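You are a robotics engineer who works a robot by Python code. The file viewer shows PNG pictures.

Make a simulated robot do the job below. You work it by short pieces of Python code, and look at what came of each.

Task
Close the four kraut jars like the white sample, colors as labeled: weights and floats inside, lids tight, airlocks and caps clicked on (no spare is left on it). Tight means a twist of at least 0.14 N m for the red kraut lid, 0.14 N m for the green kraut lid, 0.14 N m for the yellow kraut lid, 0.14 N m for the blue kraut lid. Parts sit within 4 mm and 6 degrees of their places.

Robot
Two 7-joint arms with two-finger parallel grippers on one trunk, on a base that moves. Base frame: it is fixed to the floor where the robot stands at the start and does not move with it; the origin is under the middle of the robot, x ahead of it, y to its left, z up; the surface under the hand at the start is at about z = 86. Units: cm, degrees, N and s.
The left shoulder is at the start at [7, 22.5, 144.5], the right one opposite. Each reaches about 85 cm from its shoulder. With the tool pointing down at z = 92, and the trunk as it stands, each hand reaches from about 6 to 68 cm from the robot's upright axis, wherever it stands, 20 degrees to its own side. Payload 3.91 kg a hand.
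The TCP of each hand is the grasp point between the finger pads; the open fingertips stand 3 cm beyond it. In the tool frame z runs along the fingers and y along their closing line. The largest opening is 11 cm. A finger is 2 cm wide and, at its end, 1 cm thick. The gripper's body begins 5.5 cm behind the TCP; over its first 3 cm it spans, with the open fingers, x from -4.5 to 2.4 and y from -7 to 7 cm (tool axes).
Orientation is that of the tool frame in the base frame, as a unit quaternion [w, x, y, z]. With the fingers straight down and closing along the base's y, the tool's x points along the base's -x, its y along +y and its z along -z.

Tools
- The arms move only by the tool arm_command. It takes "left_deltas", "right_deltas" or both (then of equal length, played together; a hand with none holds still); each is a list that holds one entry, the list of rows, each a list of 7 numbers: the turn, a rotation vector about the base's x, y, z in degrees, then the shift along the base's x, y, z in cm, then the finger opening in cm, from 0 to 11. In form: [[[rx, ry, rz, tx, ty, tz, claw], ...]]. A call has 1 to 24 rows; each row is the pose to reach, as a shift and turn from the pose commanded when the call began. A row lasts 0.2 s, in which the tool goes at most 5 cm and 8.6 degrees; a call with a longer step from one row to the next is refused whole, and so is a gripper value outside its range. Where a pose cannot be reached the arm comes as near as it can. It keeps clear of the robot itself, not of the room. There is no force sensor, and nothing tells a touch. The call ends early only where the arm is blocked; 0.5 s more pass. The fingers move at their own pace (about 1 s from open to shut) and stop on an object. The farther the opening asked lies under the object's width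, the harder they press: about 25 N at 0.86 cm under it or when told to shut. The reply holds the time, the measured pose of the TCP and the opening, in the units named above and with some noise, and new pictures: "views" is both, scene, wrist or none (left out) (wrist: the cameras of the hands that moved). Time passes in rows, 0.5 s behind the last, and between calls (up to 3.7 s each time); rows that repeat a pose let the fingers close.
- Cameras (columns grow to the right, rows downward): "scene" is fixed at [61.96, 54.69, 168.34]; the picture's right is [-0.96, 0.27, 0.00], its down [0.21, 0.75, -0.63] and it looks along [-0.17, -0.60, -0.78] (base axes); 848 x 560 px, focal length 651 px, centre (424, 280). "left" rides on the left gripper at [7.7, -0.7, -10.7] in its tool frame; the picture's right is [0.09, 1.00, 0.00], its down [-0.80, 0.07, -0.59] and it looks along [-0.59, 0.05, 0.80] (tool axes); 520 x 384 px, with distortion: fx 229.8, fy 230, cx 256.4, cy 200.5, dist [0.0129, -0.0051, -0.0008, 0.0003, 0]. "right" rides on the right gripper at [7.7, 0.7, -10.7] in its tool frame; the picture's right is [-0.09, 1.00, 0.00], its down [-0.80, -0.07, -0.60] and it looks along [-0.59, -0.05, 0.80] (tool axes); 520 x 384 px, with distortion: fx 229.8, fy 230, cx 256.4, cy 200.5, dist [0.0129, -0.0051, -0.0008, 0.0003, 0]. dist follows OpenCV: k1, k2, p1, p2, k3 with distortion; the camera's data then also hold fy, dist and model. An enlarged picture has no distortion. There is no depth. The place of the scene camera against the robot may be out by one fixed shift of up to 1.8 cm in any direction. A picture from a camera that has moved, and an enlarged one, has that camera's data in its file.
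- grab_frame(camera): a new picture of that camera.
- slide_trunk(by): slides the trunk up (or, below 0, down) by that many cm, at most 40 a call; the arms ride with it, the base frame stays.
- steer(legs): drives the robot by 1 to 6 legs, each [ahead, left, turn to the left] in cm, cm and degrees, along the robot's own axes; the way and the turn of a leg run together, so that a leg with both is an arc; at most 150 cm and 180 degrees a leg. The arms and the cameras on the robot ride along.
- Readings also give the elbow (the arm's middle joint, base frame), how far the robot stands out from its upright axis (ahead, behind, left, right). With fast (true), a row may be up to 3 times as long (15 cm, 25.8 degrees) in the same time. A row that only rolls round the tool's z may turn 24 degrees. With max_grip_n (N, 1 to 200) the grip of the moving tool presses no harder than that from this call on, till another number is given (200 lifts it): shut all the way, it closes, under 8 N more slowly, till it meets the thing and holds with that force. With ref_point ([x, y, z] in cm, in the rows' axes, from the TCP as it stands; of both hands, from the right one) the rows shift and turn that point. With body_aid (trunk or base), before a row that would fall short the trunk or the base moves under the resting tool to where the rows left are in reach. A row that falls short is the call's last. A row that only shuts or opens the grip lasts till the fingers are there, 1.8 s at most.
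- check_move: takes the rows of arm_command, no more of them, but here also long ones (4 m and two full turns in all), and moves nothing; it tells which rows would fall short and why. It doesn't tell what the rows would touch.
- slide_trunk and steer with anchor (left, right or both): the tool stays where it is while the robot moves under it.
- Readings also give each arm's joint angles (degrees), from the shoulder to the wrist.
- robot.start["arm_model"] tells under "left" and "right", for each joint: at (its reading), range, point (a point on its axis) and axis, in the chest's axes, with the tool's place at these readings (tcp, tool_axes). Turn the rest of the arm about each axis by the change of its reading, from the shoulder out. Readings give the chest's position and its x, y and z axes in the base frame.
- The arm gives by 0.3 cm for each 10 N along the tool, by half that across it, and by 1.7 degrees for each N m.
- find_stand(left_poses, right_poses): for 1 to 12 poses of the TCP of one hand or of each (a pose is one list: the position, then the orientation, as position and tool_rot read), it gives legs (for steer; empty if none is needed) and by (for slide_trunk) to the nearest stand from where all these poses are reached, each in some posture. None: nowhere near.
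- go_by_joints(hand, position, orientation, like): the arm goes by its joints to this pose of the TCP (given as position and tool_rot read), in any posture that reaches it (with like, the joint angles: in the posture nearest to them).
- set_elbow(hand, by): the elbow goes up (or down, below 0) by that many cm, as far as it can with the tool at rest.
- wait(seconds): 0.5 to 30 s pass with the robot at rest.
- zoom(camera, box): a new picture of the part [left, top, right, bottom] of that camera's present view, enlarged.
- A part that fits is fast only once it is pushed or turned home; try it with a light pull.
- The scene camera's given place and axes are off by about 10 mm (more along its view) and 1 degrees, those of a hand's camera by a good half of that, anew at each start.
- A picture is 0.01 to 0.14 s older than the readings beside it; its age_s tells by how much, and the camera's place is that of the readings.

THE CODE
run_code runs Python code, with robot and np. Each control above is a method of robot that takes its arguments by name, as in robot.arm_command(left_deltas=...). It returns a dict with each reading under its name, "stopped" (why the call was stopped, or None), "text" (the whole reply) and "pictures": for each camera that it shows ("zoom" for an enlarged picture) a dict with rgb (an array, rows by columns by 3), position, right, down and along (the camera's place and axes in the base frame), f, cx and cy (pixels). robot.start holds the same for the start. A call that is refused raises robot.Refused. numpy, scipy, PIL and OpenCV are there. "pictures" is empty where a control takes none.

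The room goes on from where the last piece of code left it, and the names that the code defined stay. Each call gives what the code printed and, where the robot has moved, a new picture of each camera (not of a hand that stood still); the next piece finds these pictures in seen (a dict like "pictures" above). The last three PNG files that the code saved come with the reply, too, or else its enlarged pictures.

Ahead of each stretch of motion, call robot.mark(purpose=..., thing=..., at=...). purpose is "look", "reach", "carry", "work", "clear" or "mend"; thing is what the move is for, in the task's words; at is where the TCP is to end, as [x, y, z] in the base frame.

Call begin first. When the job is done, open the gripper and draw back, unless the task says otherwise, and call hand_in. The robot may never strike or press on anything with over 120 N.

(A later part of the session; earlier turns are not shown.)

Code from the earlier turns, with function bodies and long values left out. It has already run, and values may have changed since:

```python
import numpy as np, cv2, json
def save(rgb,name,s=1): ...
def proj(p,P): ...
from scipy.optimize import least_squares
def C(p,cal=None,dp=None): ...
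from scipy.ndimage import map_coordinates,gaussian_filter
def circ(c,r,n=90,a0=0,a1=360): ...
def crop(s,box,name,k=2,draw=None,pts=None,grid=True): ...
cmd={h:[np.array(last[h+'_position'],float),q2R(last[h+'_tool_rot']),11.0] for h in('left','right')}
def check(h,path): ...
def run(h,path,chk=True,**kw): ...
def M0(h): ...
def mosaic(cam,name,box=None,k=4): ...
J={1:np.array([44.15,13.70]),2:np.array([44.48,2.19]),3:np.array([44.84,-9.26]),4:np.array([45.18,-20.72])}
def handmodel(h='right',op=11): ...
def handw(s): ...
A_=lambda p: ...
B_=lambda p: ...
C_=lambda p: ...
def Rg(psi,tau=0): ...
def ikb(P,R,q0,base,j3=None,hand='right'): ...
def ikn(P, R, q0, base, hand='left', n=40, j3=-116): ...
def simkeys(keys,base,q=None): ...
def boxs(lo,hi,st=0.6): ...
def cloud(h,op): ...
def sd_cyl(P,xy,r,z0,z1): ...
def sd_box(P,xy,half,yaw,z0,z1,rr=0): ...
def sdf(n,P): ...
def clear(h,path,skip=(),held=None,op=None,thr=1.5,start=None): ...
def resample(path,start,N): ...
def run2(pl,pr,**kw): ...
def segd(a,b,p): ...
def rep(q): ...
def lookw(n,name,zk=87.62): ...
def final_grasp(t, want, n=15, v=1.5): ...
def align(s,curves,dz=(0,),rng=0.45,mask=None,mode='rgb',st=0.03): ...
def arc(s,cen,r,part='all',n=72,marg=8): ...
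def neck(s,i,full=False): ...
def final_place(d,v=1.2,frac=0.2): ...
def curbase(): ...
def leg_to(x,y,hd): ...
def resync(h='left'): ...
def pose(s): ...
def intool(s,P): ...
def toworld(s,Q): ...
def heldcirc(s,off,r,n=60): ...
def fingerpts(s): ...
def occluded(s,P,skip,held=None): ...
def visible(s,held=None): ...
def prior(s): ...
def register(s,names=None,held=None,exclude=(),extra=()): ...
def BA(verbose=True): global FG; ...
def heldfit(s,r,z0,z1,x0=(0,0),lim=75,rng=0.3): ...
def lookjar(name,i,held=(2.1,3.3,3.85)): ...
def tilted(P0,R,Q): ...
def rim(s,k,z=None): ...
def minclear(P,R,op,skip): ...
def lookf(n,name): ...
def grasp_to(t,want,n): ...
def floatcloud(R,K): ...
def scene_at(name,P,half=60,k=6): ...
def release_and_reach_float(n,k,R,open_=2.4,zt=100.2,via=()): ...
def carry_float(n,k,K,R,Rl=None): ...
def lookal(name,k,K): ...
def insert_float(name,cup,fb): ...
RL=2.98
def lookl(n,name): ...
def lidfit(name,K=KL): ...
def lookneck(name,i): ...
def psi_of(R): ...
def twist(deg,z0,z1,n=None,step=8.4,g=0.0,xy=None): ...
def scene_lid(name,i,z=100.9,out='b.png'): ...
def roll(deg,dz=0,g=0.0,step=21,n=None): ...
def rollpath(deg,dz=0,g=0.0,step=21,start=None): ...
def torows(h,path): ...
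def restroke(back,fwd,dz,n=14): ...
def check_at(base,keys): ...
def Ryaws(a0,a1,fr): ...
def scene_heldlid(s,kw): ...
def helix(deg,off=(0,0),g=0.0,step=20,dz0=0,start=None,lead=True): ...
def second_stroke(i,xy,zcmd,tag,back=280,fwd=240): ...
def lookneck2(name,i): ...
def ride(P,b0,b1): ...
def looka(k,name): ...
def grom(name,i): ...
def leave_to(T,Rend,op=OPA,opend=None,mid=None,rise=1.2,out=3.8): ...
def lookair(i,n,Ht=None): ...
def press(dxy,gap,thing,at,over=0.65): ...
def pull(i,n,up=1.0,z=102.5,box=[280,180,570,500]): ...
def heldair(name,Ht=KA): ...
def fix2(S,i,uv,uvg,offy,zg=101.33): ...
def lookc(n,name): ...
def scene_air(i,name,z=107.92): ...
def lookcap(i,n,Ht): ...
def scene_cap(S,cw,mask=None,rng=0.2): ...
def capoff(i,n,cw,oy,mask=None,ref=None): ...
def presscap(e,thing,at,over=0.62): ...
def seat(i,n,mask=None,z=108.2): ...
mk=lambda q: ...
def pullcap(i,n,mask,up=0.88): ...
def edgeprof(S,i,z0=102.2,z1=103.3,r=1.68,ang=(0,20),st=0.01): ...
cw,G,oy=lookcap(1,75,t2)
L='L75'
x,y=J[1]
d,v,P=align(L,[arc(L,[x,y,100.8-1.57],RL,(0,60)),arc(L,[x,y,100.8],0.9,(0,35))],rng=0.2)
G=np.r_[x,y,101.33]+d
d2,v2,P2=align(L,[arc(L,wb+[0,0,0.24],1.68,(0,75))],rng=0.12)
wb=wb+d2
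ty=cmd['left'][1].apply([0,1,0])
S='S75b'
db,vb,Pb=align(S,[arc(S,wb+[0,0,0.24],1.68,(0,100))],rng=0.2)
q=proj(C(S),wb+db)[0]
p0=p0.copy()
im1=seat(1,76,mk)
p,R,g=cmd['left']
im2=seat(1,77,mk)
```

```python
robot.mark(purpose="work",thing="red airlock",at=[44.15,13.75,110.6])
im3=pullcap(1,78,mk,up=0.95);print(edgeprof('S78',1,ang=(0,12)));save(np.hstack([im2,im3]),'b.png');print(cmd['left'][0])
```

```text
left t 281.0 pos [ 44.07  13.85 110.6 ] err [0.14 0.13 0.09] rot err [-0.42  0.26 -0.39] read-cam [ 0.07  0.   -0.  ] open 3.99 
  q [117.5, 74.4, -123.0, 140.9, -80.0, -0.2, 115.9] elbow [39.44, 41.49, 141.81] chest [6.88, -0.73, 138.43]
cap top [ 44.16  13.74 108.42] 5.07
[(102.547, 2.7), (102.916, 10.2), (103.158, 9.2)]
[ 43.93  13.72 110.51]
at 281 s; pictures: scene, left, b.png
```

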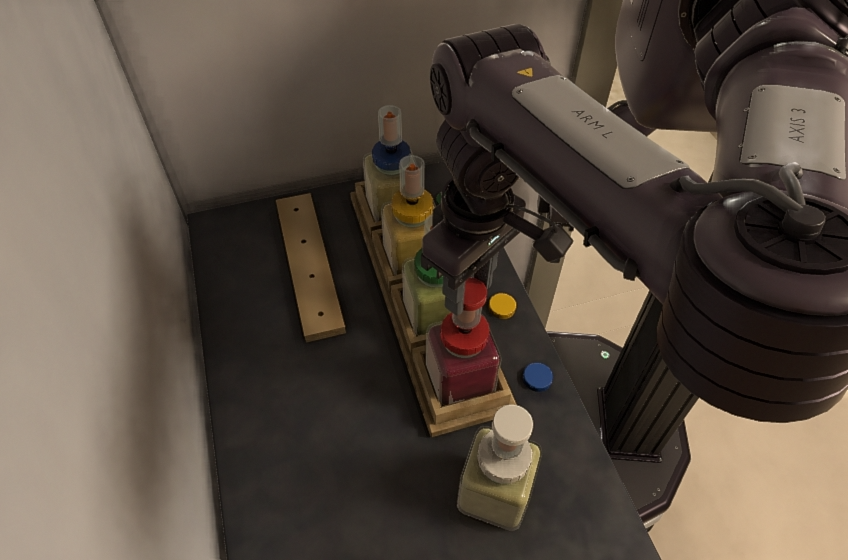

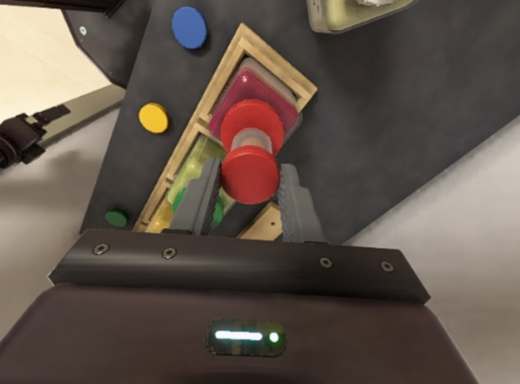

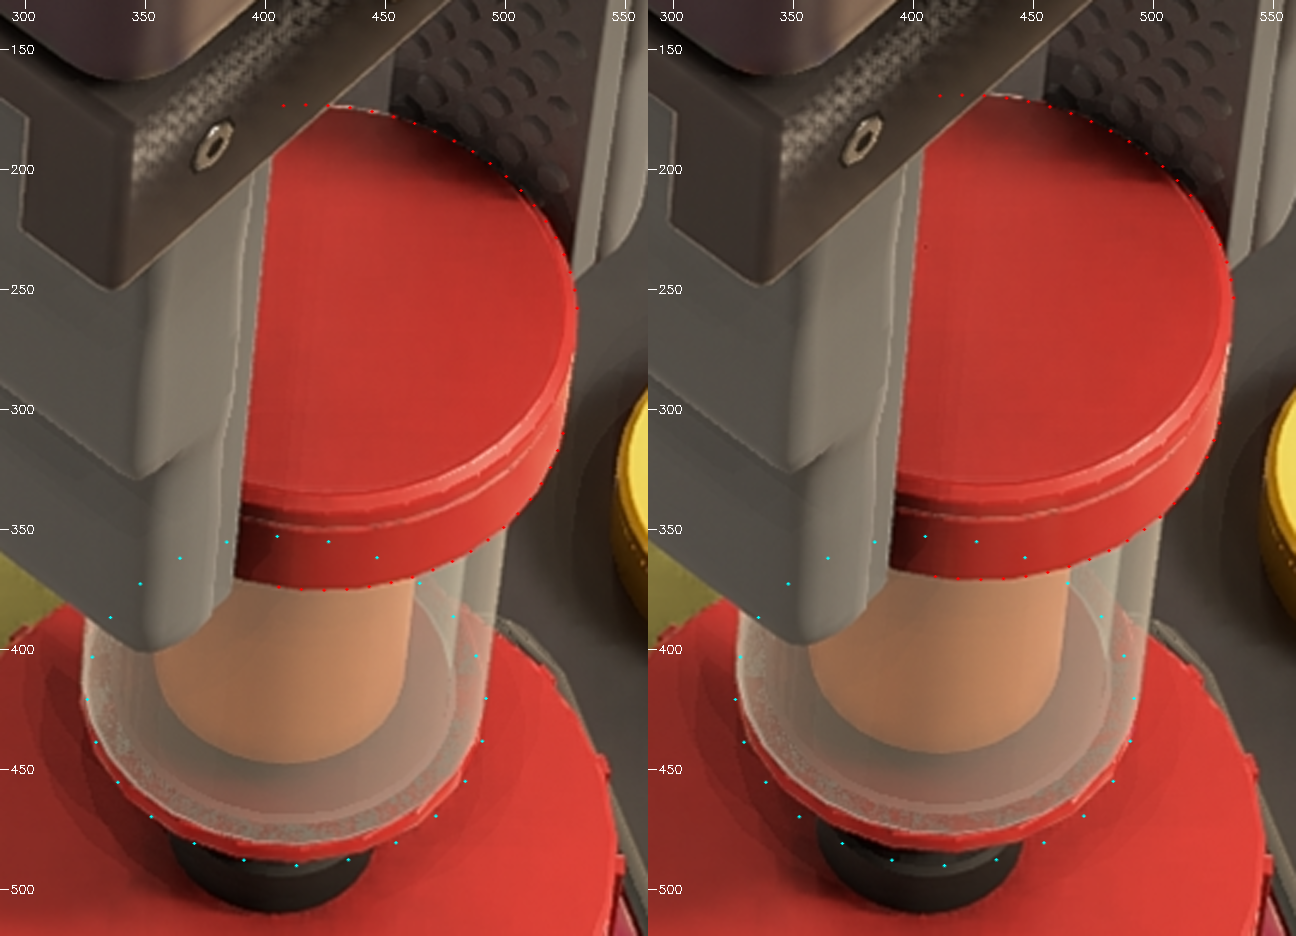

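```python
p,R,g=cmd['left']
print(check('left',[(p+[0,0,z],R,0) for z in(1,2,3,3.5)]))
print(check_at((-1,0,-15.5,curbase()[3]),[('a',[44.15,13.74,z],-58,0) for z in(114,112,110,109.5)]))
def cupshift(S,ref,i,z=102.8):
    """subpixel shift (px) of the cup's foot in shot S against shot ref, and of the grommet foot"""
    out=[]
    for zz,r,ang,dr in((z,1.68,(0,75),0.16),(100.8,0.9,(0,50),0.1)):
        P=np.vstack([arc(ref,[*J[i],zz+dz],r+k,ang,n=240)[0] for k in np.linspace(-dr,dr,5) for dz in(-0.1,0,0.15)])
        Fa=gaussian_filter(C(ref)['rgb'].astype(float),(1,1,0));Fb=gaussian_filter(C(S)['rgb'].astype(float),(1,1,0))
        qa=proj(C(ref),P);qb=proj(C(S),P)
        sm=lambda F,q:np.stack([map_coordinates(F[...,k],[q[:,1],q[:,0]],order=1) for k in range(3)],1)
        A=sm(Fa,qa);A=(A-A.mean(0))/A.std()
        def f(d):
            B_=sm(Fb,qb+d);B_=(B_-B_.mean(0))/B_.std();return (A-B_).ravel()
        so=min((least_squares(f,[a,b],loss='soft_l1',f_scale=0.3,diff_step=None,x_scale=1) for a in(-3,0.1,3) for b in(-8,-4,0.1)),key=lambda s:s.cost)
        out.append(np.round(so.x,2))
    return out
for S in('S70_1','S73','S74','S76','S77','S78'): print(S,cupshift(S,'S72',1))
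```

```text
every row is in reach
every row is in reach
S70_1 [array([0.22, 0.03]), array([-0.23,  0.04])]
S73 [array([1.58, 0.88]), array([ 0.05, -0.06])]
S74 [array([ 3.85, -7.47]), array([-0.03, -0.05])]
S76 [array([-0.95, -1.39]), array([-0.13, -0.06])]
S77 [array([-1.06, -1.88]), array([-0.07, -0.05])]
S78 [array([ 1.79, -6.1 ]), array([-0.03,  0.03])]
at 281 s; pictures: scene
```

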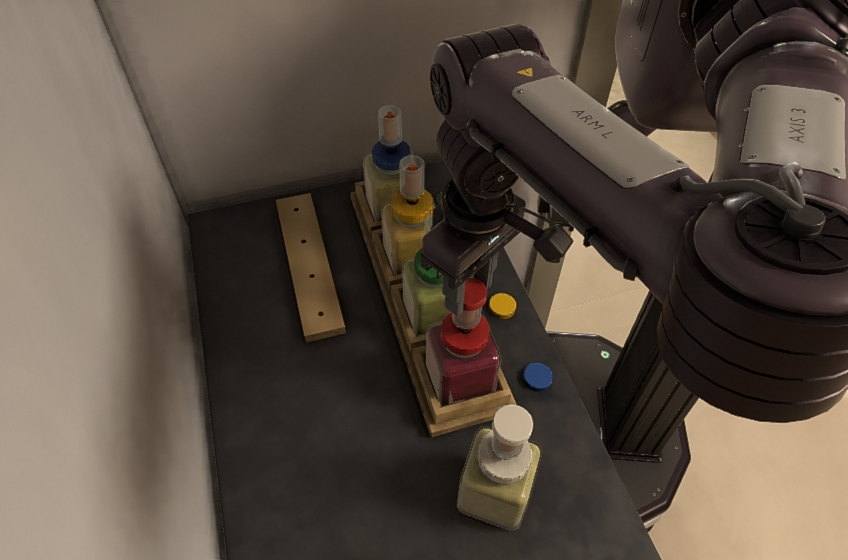

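```python
p,R,g=cmd['left'];p=p.copy()
robot.mark(purpose="mend",thing="red airlock",at=[44.15,13.75,110.8])
run('left',[(p+[0,0,z],R,0) for z in(0.7,1.9,3.0,3.3,3.0,2.1,1.3,0.8)])
def stack(i,n,ref,mask=None):
    S='S%d'%n;im=seat(i,n,mask);ep=edgeprof(S,i,102.2,104.0,ang=(0,12));print('cup edges',ep)
    x,y=J[i];z=ep[[a[1] for a in ep].index(max(a[1] for a in ep))][0]
    return im
im1=stack(1,79,'S72',mk)
mosaic('left','L79');register('L79');L='L79';x,y=J[1]
d,v,P=align(L,[arc(L,[x,y,100.8-1.57],RL,(0,60))],rng=0.2);G=np.r_[x,y,101.33]+d
cw=toworld(L,[-0.1,0,2.35]);wb=cw-[0,0,5.45];d2,v2,P2=align(L,[arc(L,wb+[0,0,0.24],1.68,(0,75))],rng=0.12);wb=wb+d2
ty=cmd['left'][1].apply([0,1,0]);oy=(wb-G)[:2]@ty[:2];print(G,wb,oy)
S='S79';db,vb,Pb=align(S,[arc(S,wb+[0,0,0.24],1.68,(0,100))],rng=0.25)
db0,vb0,Pb0=align('S72',[arc('S72',[x,y,102.93],1.68,(0,100))],rng=0.1);q0=proj(C(S),np.r_[x,y,102.69]+db0)[0]
e=fix2(S,1,proj(C(S),wb+db)[0],q0,oy,zg=102.69)
save(im1,'b.png');crop(L,[860,360,1160,640],'a.png',2.5,[P,P2])
```

```text
left t 283.2 pos [ 44.13  13.73 111.32] err [0.21 0.02 0.01] rot err [ 0.08  0.14 -0.45] read-cam [0.01 0.08 0.03] open 3.99 
  q [121.4, 73.6, -124.4, 141.6, -81.0, 2.2, 117.1] elbow [39.21, 41.49, 142.24] chest [6.95, -0.47, 138.2]
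cap top [ 44.08  13.74 109.09] 4.99
cup edges [(102.546, 3.9), (103.094, 3.4), (103.193, 3.5), (103.28, 4.7), (103.369, 3.9), (103.585, 4.7), (103.83, 9.4)]
register L79 dp [-0.07  0.06 -0.08 -0.01  0.1   0.16] prior [ 0.01  0.03 -0.06  0.    0.04  0.01] tcp [ 44.12  13.84 111.48] {'bc': 0.7, 'yc': 1.0, 'gc': 0.3}
[ 44.14  13.72 101.33] [ 44.15  13.83 103.68] 0.06577129930208021
held part - seat [-0.02  0.15  1.09] q0 [408.95 421.29]
at 283 s; pictures: scene, left, b.png, a.png
```

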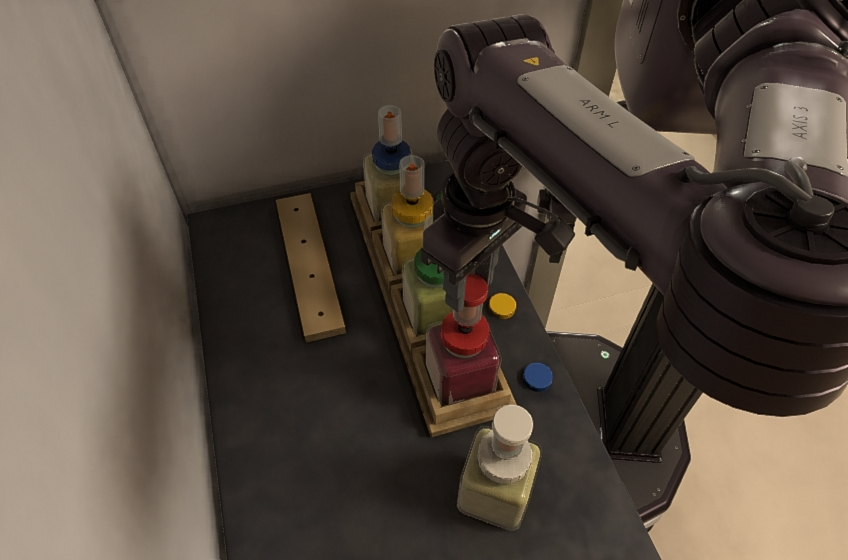

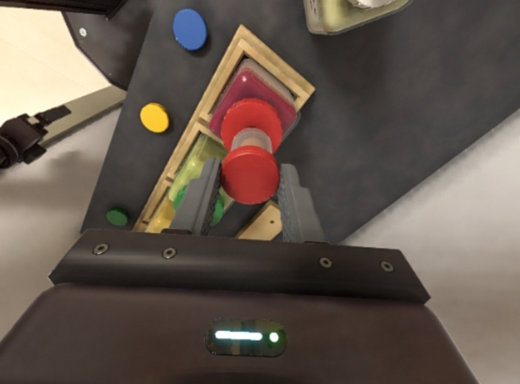

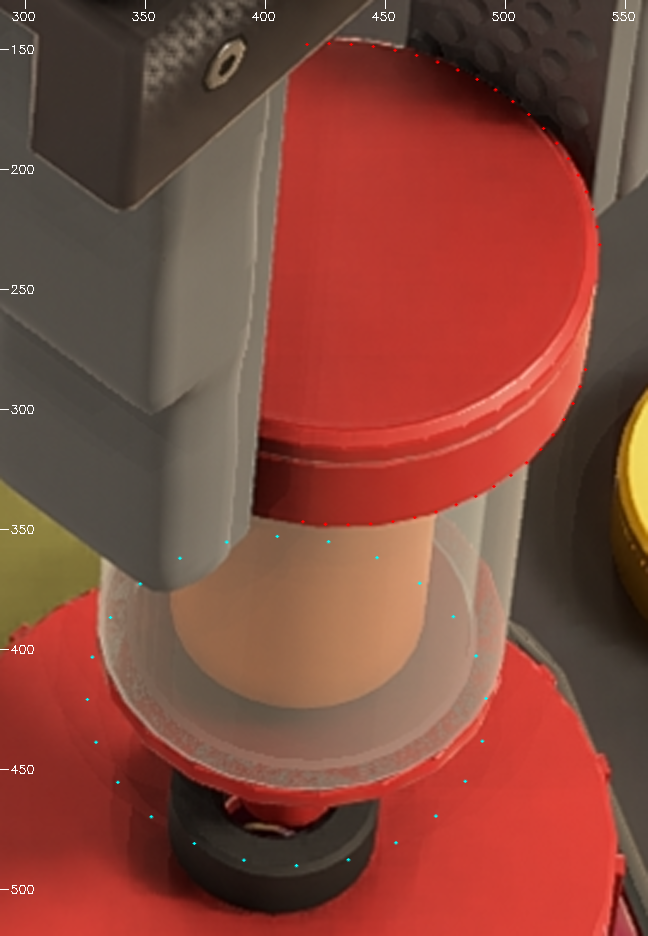

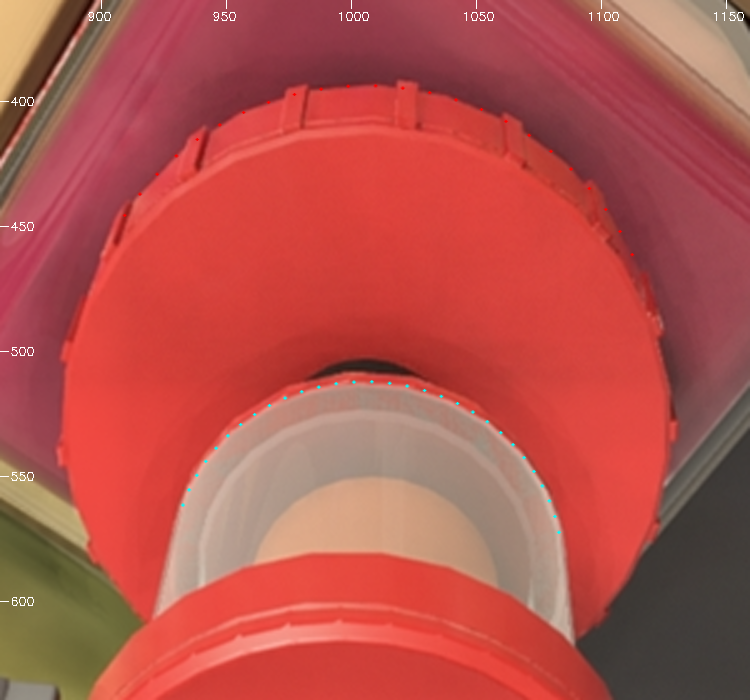

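```python
def stackoff(i,n,ref,capt=(-0.1,0,2.35),mask=None):
    L,S='L%d'%n,'S%d'%n;x,y=J[i];mosaic('left',L);register(L);scene_at(S,[x,y,107.5])
    d,v,P=align(L,[arc(L,[x,y,100.8-1.57],RL,(0,60))],rng=0.2);G=np.r_[x,y,101.33]+d
    cw=toworld(L,capt);wb=cw-[0,0,5.45];d2,v2,P2=align(L,[arc(L,wb+[0,0,0.24],1.68,(0,75))],rng=0.12);wb=wb+d2
    ty=cmd['left'][1].apply([0,1,0]);oy=(wb-G)[:2]@ty[:2];print('hand cam: cup foot - lid',(wb-G)[:2],'tool y',round(oy,3),'z',round(wb[2]-102.69,2))
    db,vb,Pb=align(S,[arc(S,wb+[0,0,0.24],1.68,(0,100))],rng=0.25)
    db0,vb0,Pb0=align(ref,[arc(ref,[x,y,102.93],1.68,(0,100))],rng=0.1);q0=proj(C(S),np.r_[x,y,102.69]+db0)[0]
    q=proj(C(S),wb+db)[0];e=fix2(S,i,q,q0,oy,zg=102.69);print('px',q-q0,'cupshift',cupshift(S,ref,i))
    c2,v,Pc=scene_cap(S,np.r_[x,y,108.2+e[2]],mask,rng=0.3);o=C(S)['position'];dr=c2-o;print('cap top',o+dr*(y-o[1])/dr[1])
    crop(S,[290,130,560,520],'b.png',2.4,[Pc,Pb]);return e
p,R,g=cmd['left']
run('left',[(p+[0.02,-0.12,-0.12],R,0),(p+[0.02,-0.13,-0.45],R,0),(p+[0.02,-0.13,-0.78],R,0)])
e=stackoff(1,80,'S72',mask=mk)
```

```text
left t 284.1 pos [ 44.08  13.67 110.58] err [0.13 0.09 0.05] rot err [ 0.1   0.27 -0.39] read-cam [ 0.12 -0.02  0.13] open 3.99 
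  q [119.8, 73.0, -125.0, 141.1, -79.7, 0.6, 117.1] elbow [39.81, 41.24, 142.17] chest [6.95, -0.47, 138.2]
register L80 dp [ 0.   -0.01 -0.11  0.05 -0.02  0.08] prior [ 0.   -0.03 -0.09  0.07 -0.01  0.06] tcp [ 44.11  13.64 110.67] {'bc': 0.5, 'yc': 1.0}
hand cam: cup foot - lid [-0.03 -0.07] tool y -0.061 z 0.18
held part - seat [-0.03 -0.06  0.25] q0 [408.95 421.29]
px [ 1.5  -9.64] cupshift [array([ 1.55, -9.57]), array([-0.08,  0.08])]
cap top [ 44.2   13.74 108.59]
at 284 s; pictures: scene, left, b.png
```

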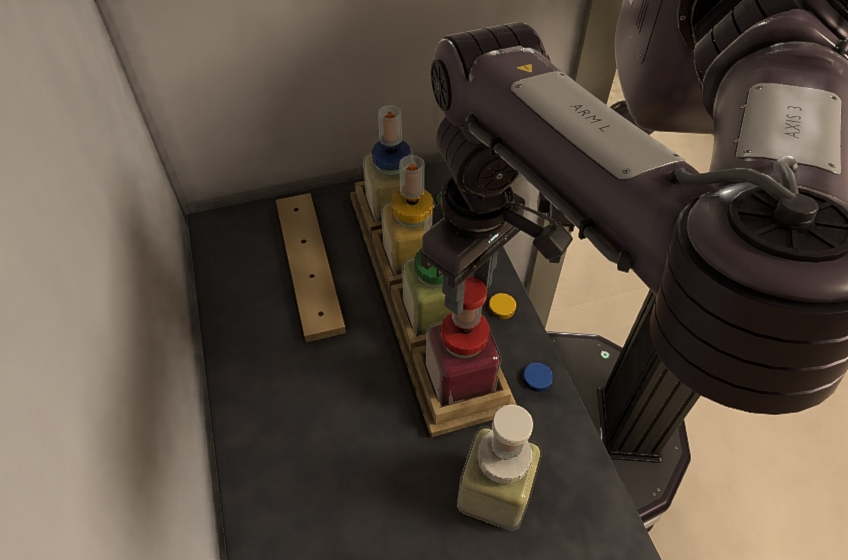

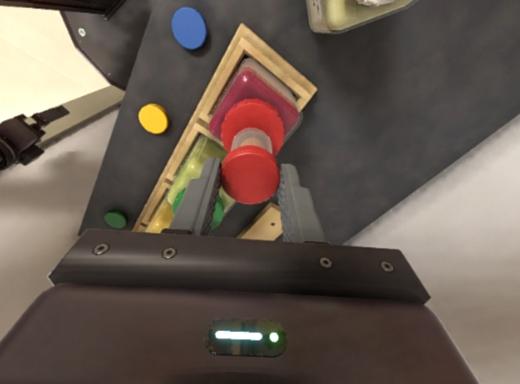

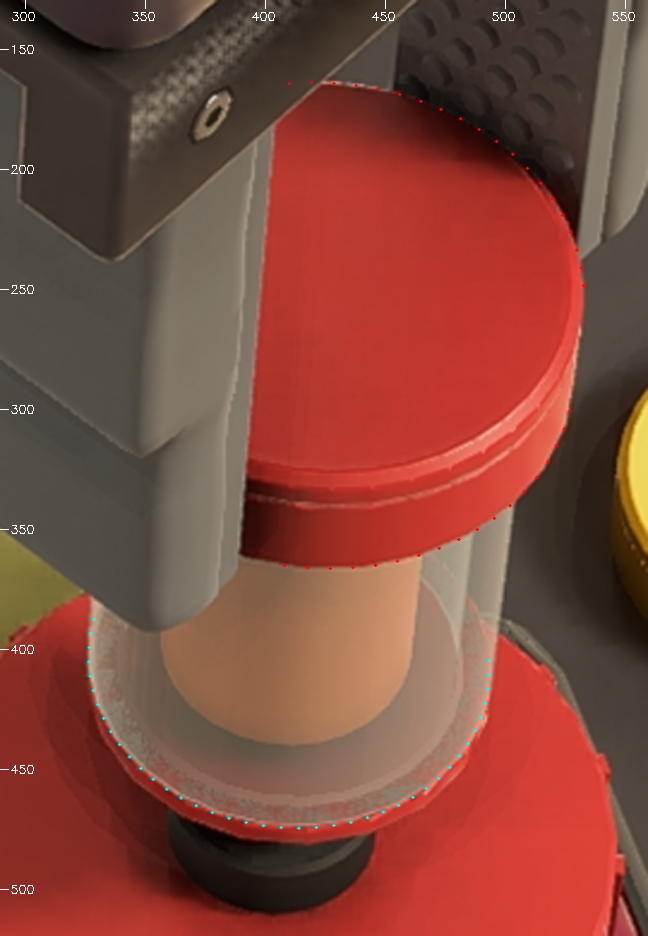

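```python
p,R,g=cmd['left']
run('left',[(p+[0.0,0.04,-0.25],R,0),(p+[-0.01,0.05,-0.48],R,0)])
e=stackoff(1,81,'S72',mask=mk)
```

```text
left t 285.0 pos [ 44.16  13.56 110.29] err [ 0.23 -0.07  0.24] rot err [ 0.13 -0.02 -0.35] read-cam [-0.05 -0.02  0.05] open 3.99 
  q [119.3, 72.9, -125.2, 140.9, -79.3, -0.2, 117.0] elbow [39.8, 41.36, 142.02] chest [6.92, -0.5, 138.21]
register L81 dp [ 0.02  0.1  -0.16 -0.07  0.09  0.07] prior [-0.04  0.06 -0.11 -0.03 -0.01  0.03] tcp [ 44.1   13.65 110.36] {'bc': 0.7, 'yc': 0.9}
hand cam: cup foot - lid [ 0.01 -0.04] tool y -0.013 z -0.13
held part - seat [-0.01 -0.01  0.01] q0 [408.95 421.29]
px [ 0.56 -0.6 ] cupshift [array([ 0.56, -0.65]), array([-0.03, -0.15])]
cap top [ 44.19  13.74 108.3 ]
at 285 s; pictures: scene, left, b.png
```

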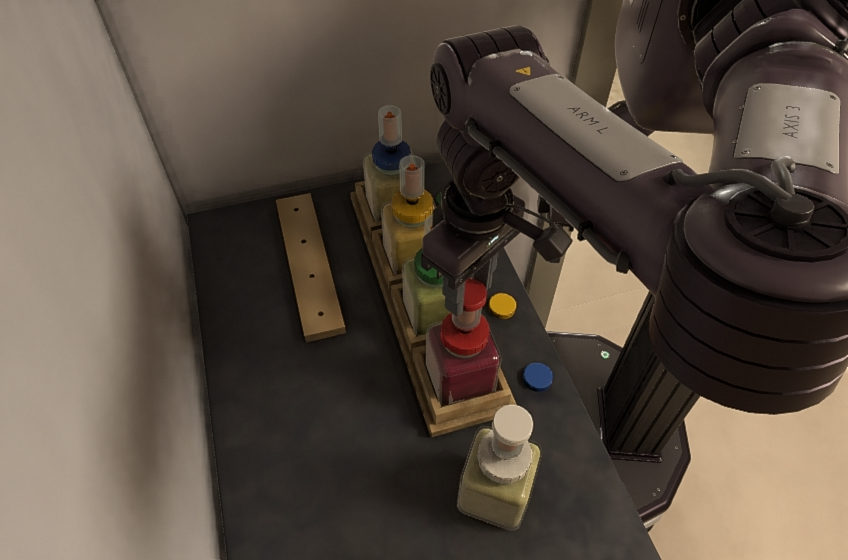

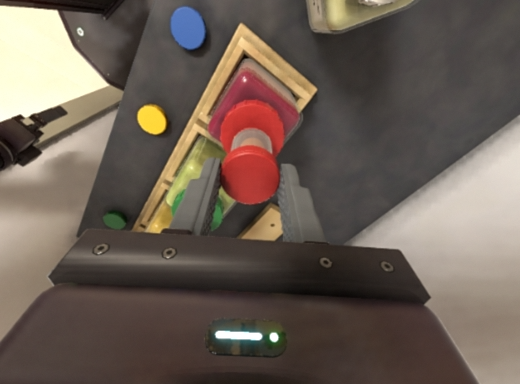

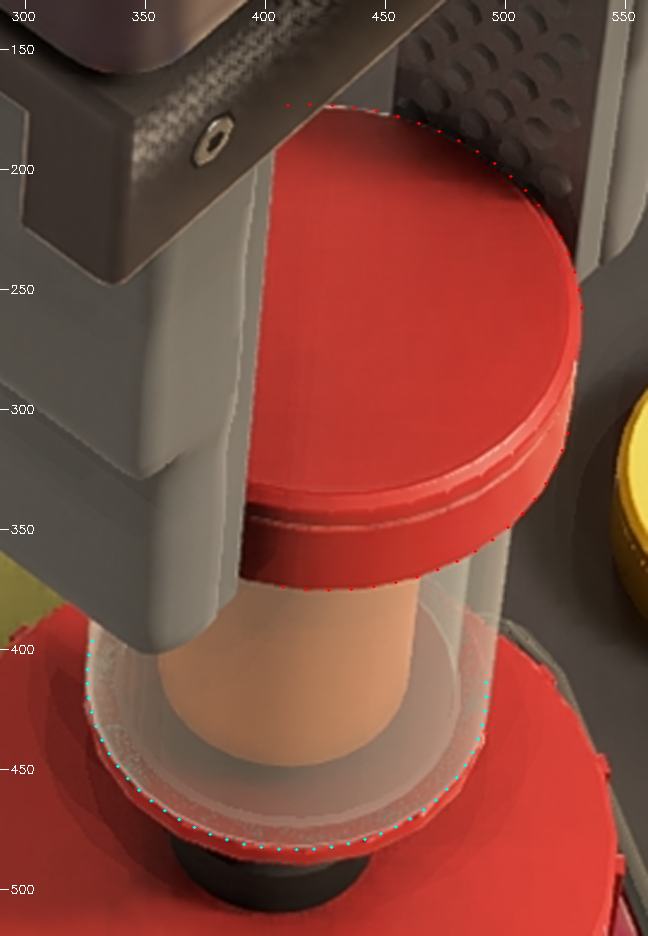

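```python
p,R,g=cmd['left']
run('left',[(p+[-0.02,0.03,-0.1],R,0),(p+[-0.04,0.06,-0.22],R,0)])
e=stackoff(1,82,'S72',mask=mk)
```

```text
left t 285.6 pos [ 44.01  13.57 110.22] err [ 0.11 -0.12  0.39] rot err [-0.07 -0.01 -0.37] read-cam [ 0.11 -0.    0.11] open 3.99 
  q [119.2, 73.2, -125.2, 140.9, -79.2, -0.3, 116.7] elbow [39.7, 41.52, 142.02] chest [6.91, -0.62, 138.23]
register L82 dp [ 0.09  0.01 -0.16  0.06  0.11  0.12] prior [ 0.04  0.   -0.1   0.05 -0.    0.06] tcp [ 44.07  13.68 110.34] {'bc': 0.6, 'yc': 0.9}
hand cam: cup foot - lid [-0.02 -0.05] tool y -0.042 z -0.15
held part - seat [-0.03 -0.04 -0.06] q0 [408.95 421.29]
px [ 0.52 -0.01] cupshift [array([ 0.58, -0.14]), array([ 0.  , -0.13])]
cap top [ 44.19  13.74 108.25]
at 286 s; pictures: scene, b.png
```

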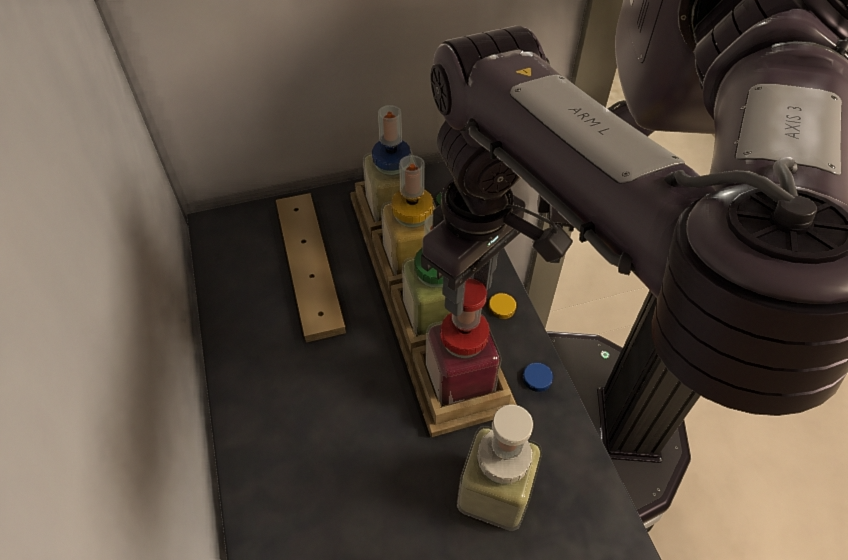

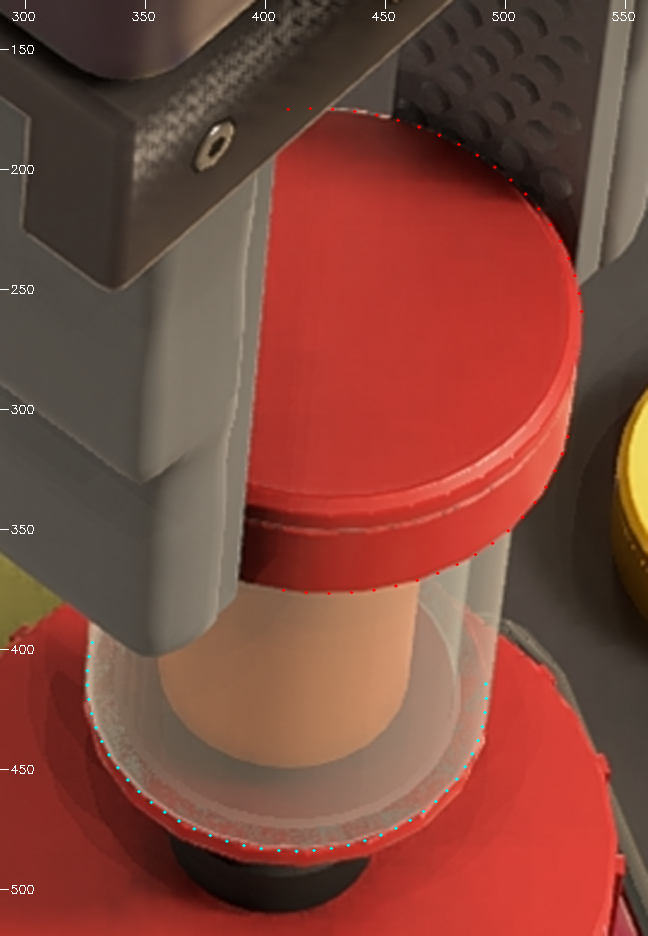

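```python
p,R,g=cmd['left']
run('left',[(p+[-0.02,0.025,-0.14],R,0),(p+[-0.04,0.05,-0.28],R,0)])
e=stackoff(1,83,'S72',mask=mk)
```

```text
left t 286.4 pos [ 44.13  13.68 110.22] err [ 0.27 -0.06  0.67] rot err [ 0.03 -0.15 -0.37] read-cam [0.03 0.03 0.11] open 4.0 
  q [119.1, 73.4, -125.2, 140.8, -79.3, -0.6, 116.4] elbow [39.95, 41.69, 141.84] chest [6.86, -0.65, 138.23]
register L83 dp [-0.01 -0.01 -0.15 -0.04  0.03  0.11] prior [-0.02 -0.05 -0.1   0.02  0.01  0.06] tcp [ 44.09  13.71 110.33] {'bc': 0.5, 'yc': 0.8}
hand cam: cup foot - lid [-0.01 -0.05] tool y -0.03 z -0.16
held part - seat [-0.02 -0.02 -0.07] q0 [408.95 421.29]
px [0.51 0.85] cupshift [array([0.56, 0.68]), array([-0.09,  0.07])]
cap top [ 44.18  13.74 108.19]
at 286 s; pictures: scene, b.png
```

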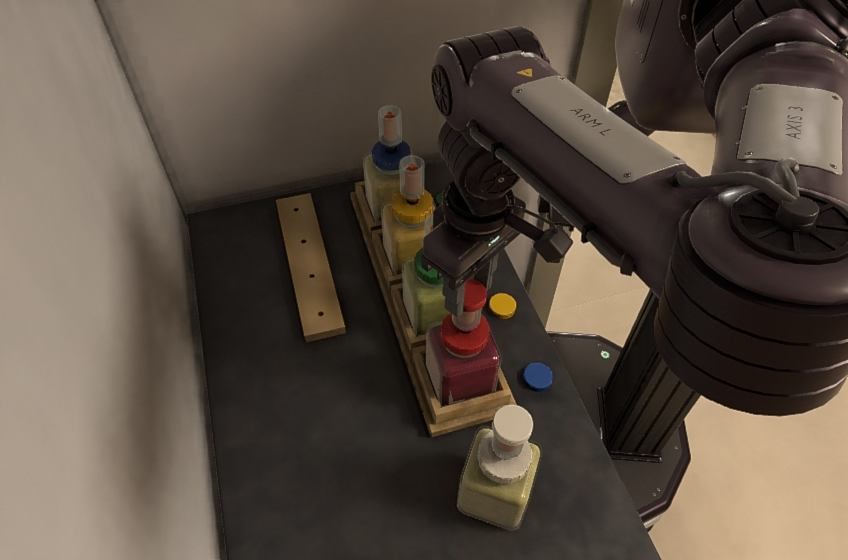

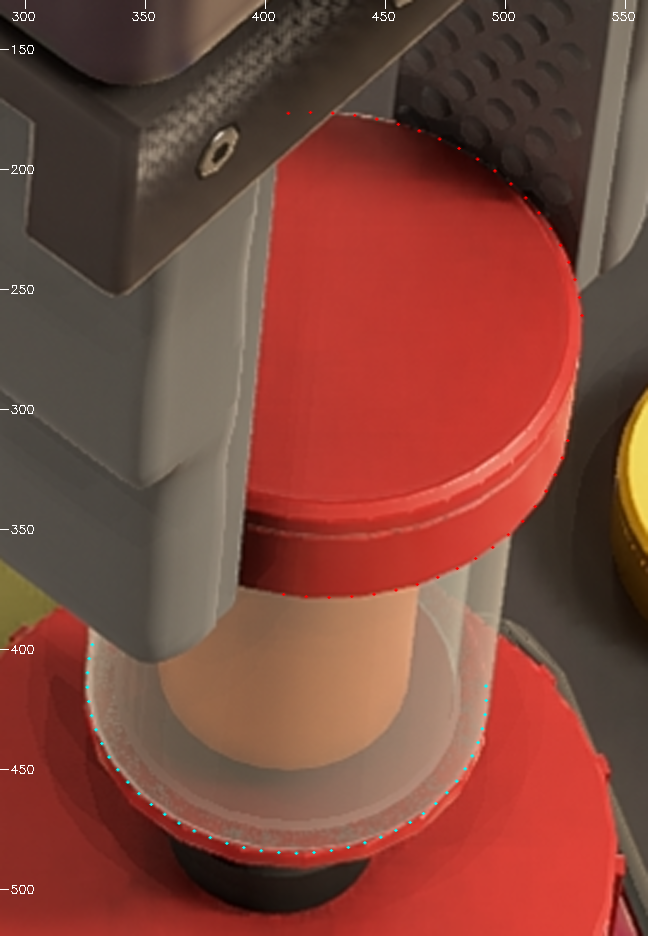

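```python
p,R,g=cmd['left']
run('left',[(p+[0.03,-0.04,0.35],R,0),(p+[0.05,-0.07,0.7],R,0),(p+[0.06,-0.08,0.9],R,0)])
e=stackoff(1,84,'S72',mask=mk);print(cmd['left'][0])
```

```text
left t 287.2 pos [ 44.13  13.72 110.52] err [0.21 0.06 0.07] rot err [ 0.13 -0.   -0.46] read-cam [0.   0.04 0.1 ] open 3.99 
  q [122.3, 72.9, -127.5, 141.3, -79.0, 0.7, 117.0] elbow [39.66, 41.29, 142.34] chest [7.02, -0.72, 138.13]
register L84 dp [-0.04  0.09 -0.02 -0.04  0.01  0.09] prior [-0.04  0.05  0.03  0.    0.02  0.05] tcp [ 44.09  13.74 110.61] {'bc': 0.5, 'yc': 0.8}
hand cam: cup foot - lid [-0.02 -0.02] tool y -0.026 z 0.12
held part - seat [-0.04  0.01  0.22] q0 [408.95 421.29]
px [ 2.77 -5.97] cupshift [array([ 2.83, -5.99]), array([-0.  , -0.08])]
cap top [ 44.16  13.74 108.43]
[ 43.92  13.67 110.45]
at 287 s; pictures: scene, b.png
```

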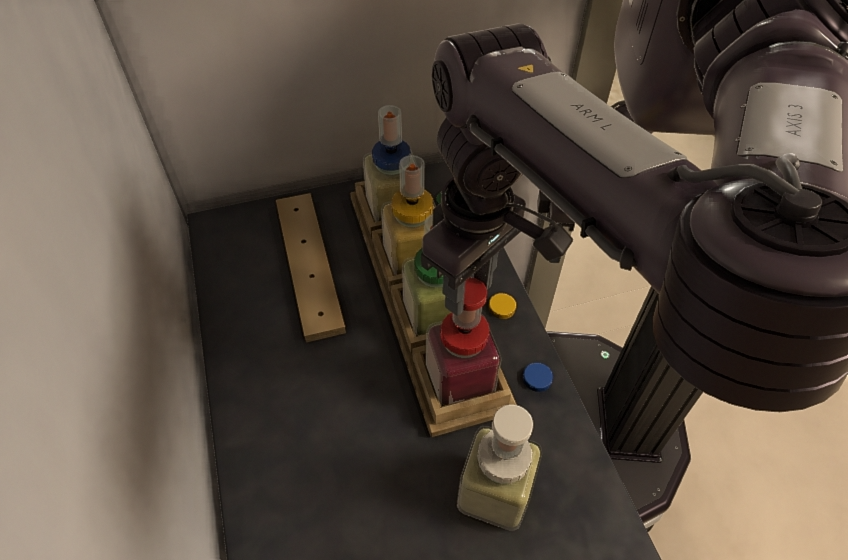

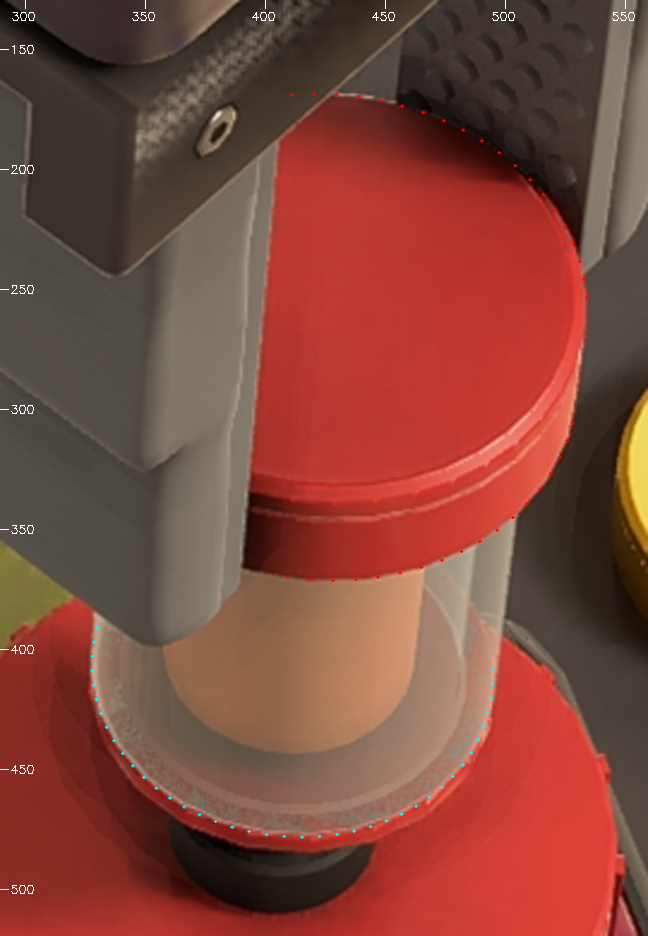

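```python
p,R,g=cmd['left'];p=p.copy()
robot.mark(purpose="mend",thing="red airlock",at=[44.15,13.75,110.3])
run('left',[(p+[0.0,0.0,z],R,0) for z in(0.7,1.9,3.0,3.3,3.0,2.1,1.4,1.0)],max_grip_n=200)
e=stackoff(1,85,'S72',mask=mk)
```

```text
left t 289.1 pos [ 43.95  13.61 111.4 ] err [ 0.04 -0.05 -0.05] rot err [ 0.1   0.22 -0.4 ] read-cam [0.16 0.09 0.15] open 3.99 
  q [122.6, 73.2, -125.0, 141.9, -80.9, 2.8, 117.6] elbow [39.52, 41.53, 142.52] chest [7.03, -0.71, 138.14]
register L85 dp [-0.05  0.01 -0.09  0.07  0.15  0.21] prior [ 0.01 -0.01 -0.    0.08  0.04  0.07] tcp [ 44.03  13.76 111.61] {'bc': 0.5, 'yc': 1.0, 'gc': 0.3}
hand cam: cup foot - lid [-0.12 -0.03] tool y -0.119 z 1.12
held part - seat [-0.14  0.    1.24] q0 [408.95 421.29]
px [ 10.55 -36.58] cupshift [array([4.96, 6.57]), array([0.03, 0.05])]
cap top [ 44.09  13.74 109.47]
at 289 s; pictures: scene, left, b.png
```

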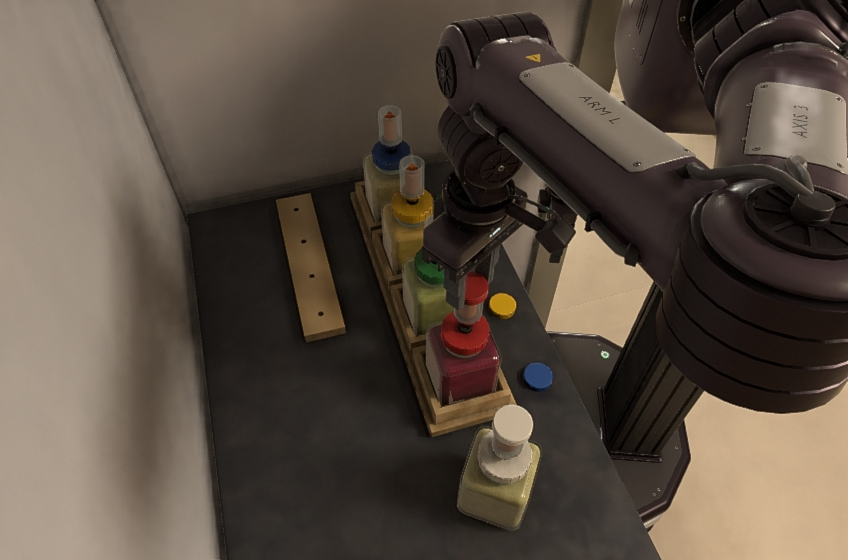

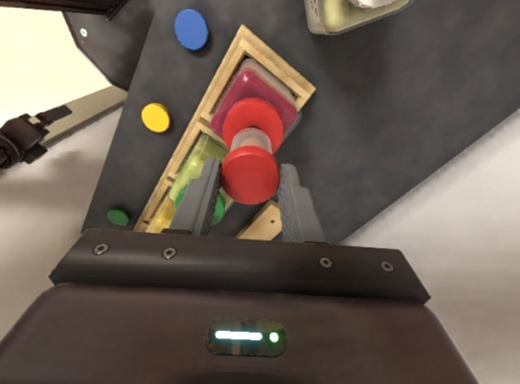

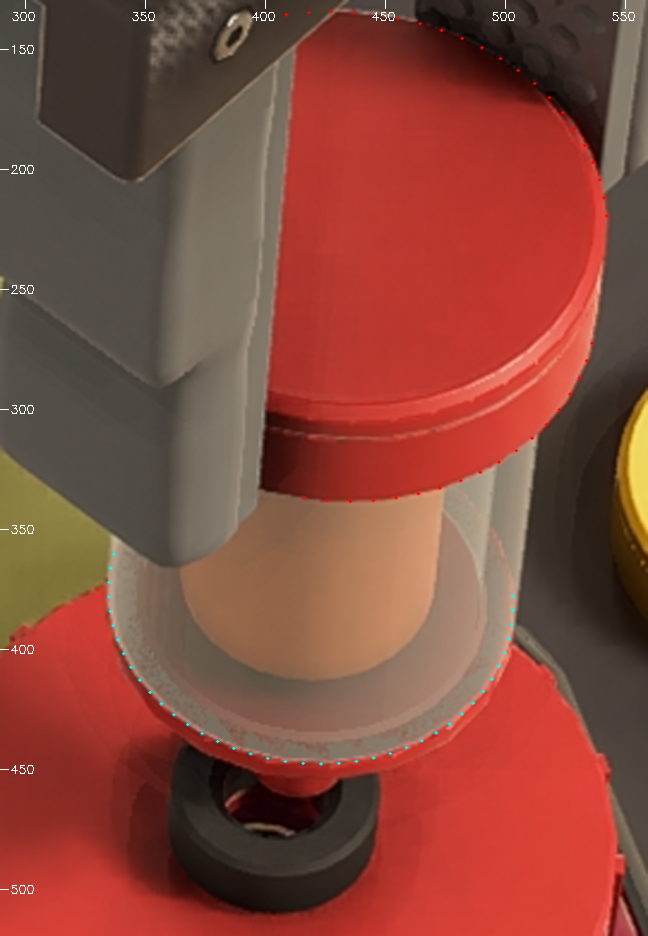

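```python
p0,R,g=cmd['left'];p0=p0.copy()
run('left',[(p0+[0.1,0.02,-z],R,0) for z in(0.12,0.4,0.85,1.3,1.75,2.0,2.1)])
e=stackoff(1,86,'S72',mask=mk)
```

```text
left t 290.7 pos [ 44.1   13.68 110.  ] err [ 0.08 -0.01  0.65] rot err [ 0.12 -0.09 -0.5 ] read-cam [-0.07  0.    0.17] open 4.02 
  q [119.7, 73.0, -126.1, 140.6, -78.9, -0.5, 116.5] elbow [39.69, 41.39, 141.94] chest [6.98, -0.59, 138.14]
register L86 dp [-0.03 -0.02  0.01  0.08  0.    0.17] prior [-0.01  0.02  0.04 -0.04  0.    0.08] tcp [ 44.18  13.68 110.17] {'bc': 0.7, 'yc': 0.9}
hand cam: cup foot - lid [ 0.11 -0.05] tool y 0.064 z -0.32
held part - seat [ 0.06  0.03 -0.02] q0 [408.95 421.29]
px [-2.34  2.27] cupshift [array([-2.16,  1.98]), array([-0.12, -0.08])]
cap top [ 44.27  13.74 108.2 ]
at 291 s; pictures: scene, left, b.png
```

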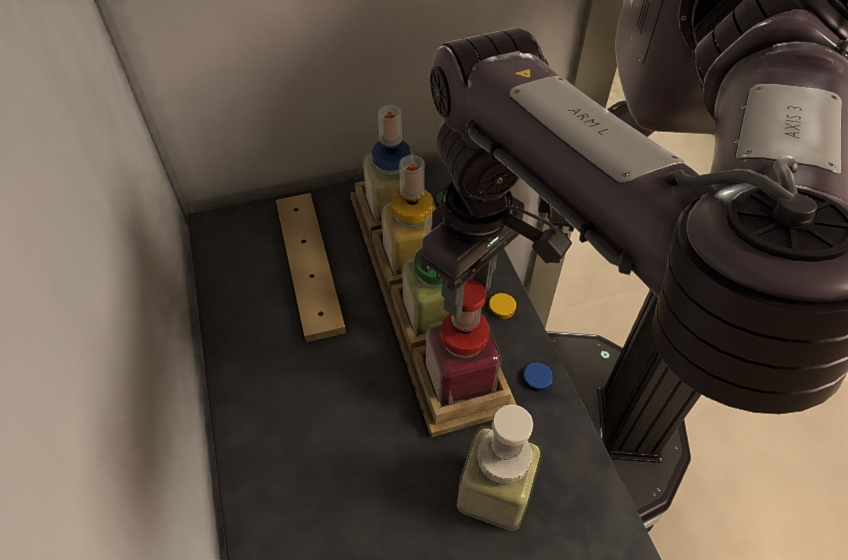

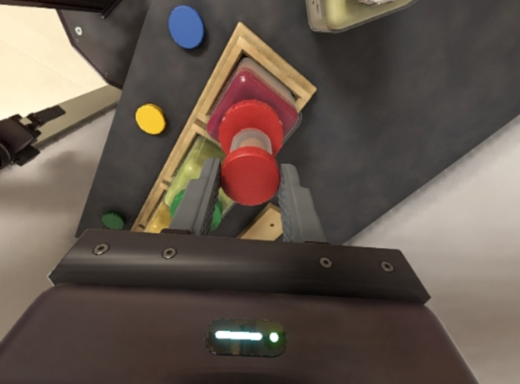

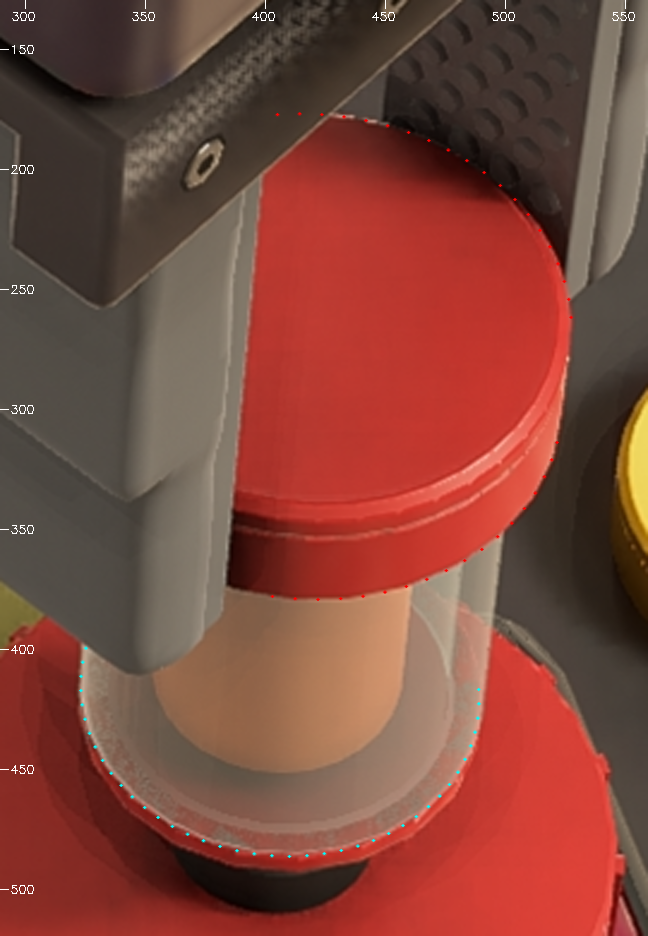

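```python
p,R,g=cmd['left'];p=p.copy()
run('left',[(p+[0,0,0.3],R,0),(p+[0,0,0.6],R,0)])
scene_at('S87',[*J[1],107.5]);print(cupshift('S87','S72',1))
robot.mark(purpose="work",thing="red airlock",at=[44.15,13.75,110.6])
run('left',[(p+[0,0,0.6],R,0),(p+[0,0,0.6],R,0),(p+[0,0,0.8],R,0),(p+[0,0,1.05],R,0)],max_grip_n=3)
scene_at('S88',[*J[1],107.5]);print(cupshift('S88','S72',1))
save(np.hstack([crop(s,[290,130,560,520],None,2.2,[circ([*J[1],102.69],1.68,24)]) for s in('S86','S87','S88')]),'b.png')
```

```text
left t 291.4 pos [ 44.32  13.57 110.06] err [ 0.3  -0.12  0.11] rot err [ 0.04  0.08 -0.44] read-cam [-0.26  0.13  0.13] open 3.97 
  q [119.8, 73.1, -125.9, 140.7, -79.1, -0.2, 116.4] elbow [39.82, 41.39, 141.88] chest [7.0, -0.59, 137.84]
[array([-2.55,  1.88]), array([-0.1 , -0.02])]
left t 292.7 pos [ 44.15  13.58 110.51] err [ 0.14 -0.1   0.11] rot err [-0.07  0.24 -0.38] read-cam [ 0.08  0.24 -0.04] open 4.07 
  q [120.3, 73.4, -125.4, 140.9, -79.6, 0.6, 116.5] elbow [39.58, 41.43, 142.0] chest [7.02, -0.57, 137.87]
[array([-0.86, -7.92]), array([-0.09,  0.03])]
at 293 s; pictures: scene, left, b.png
```

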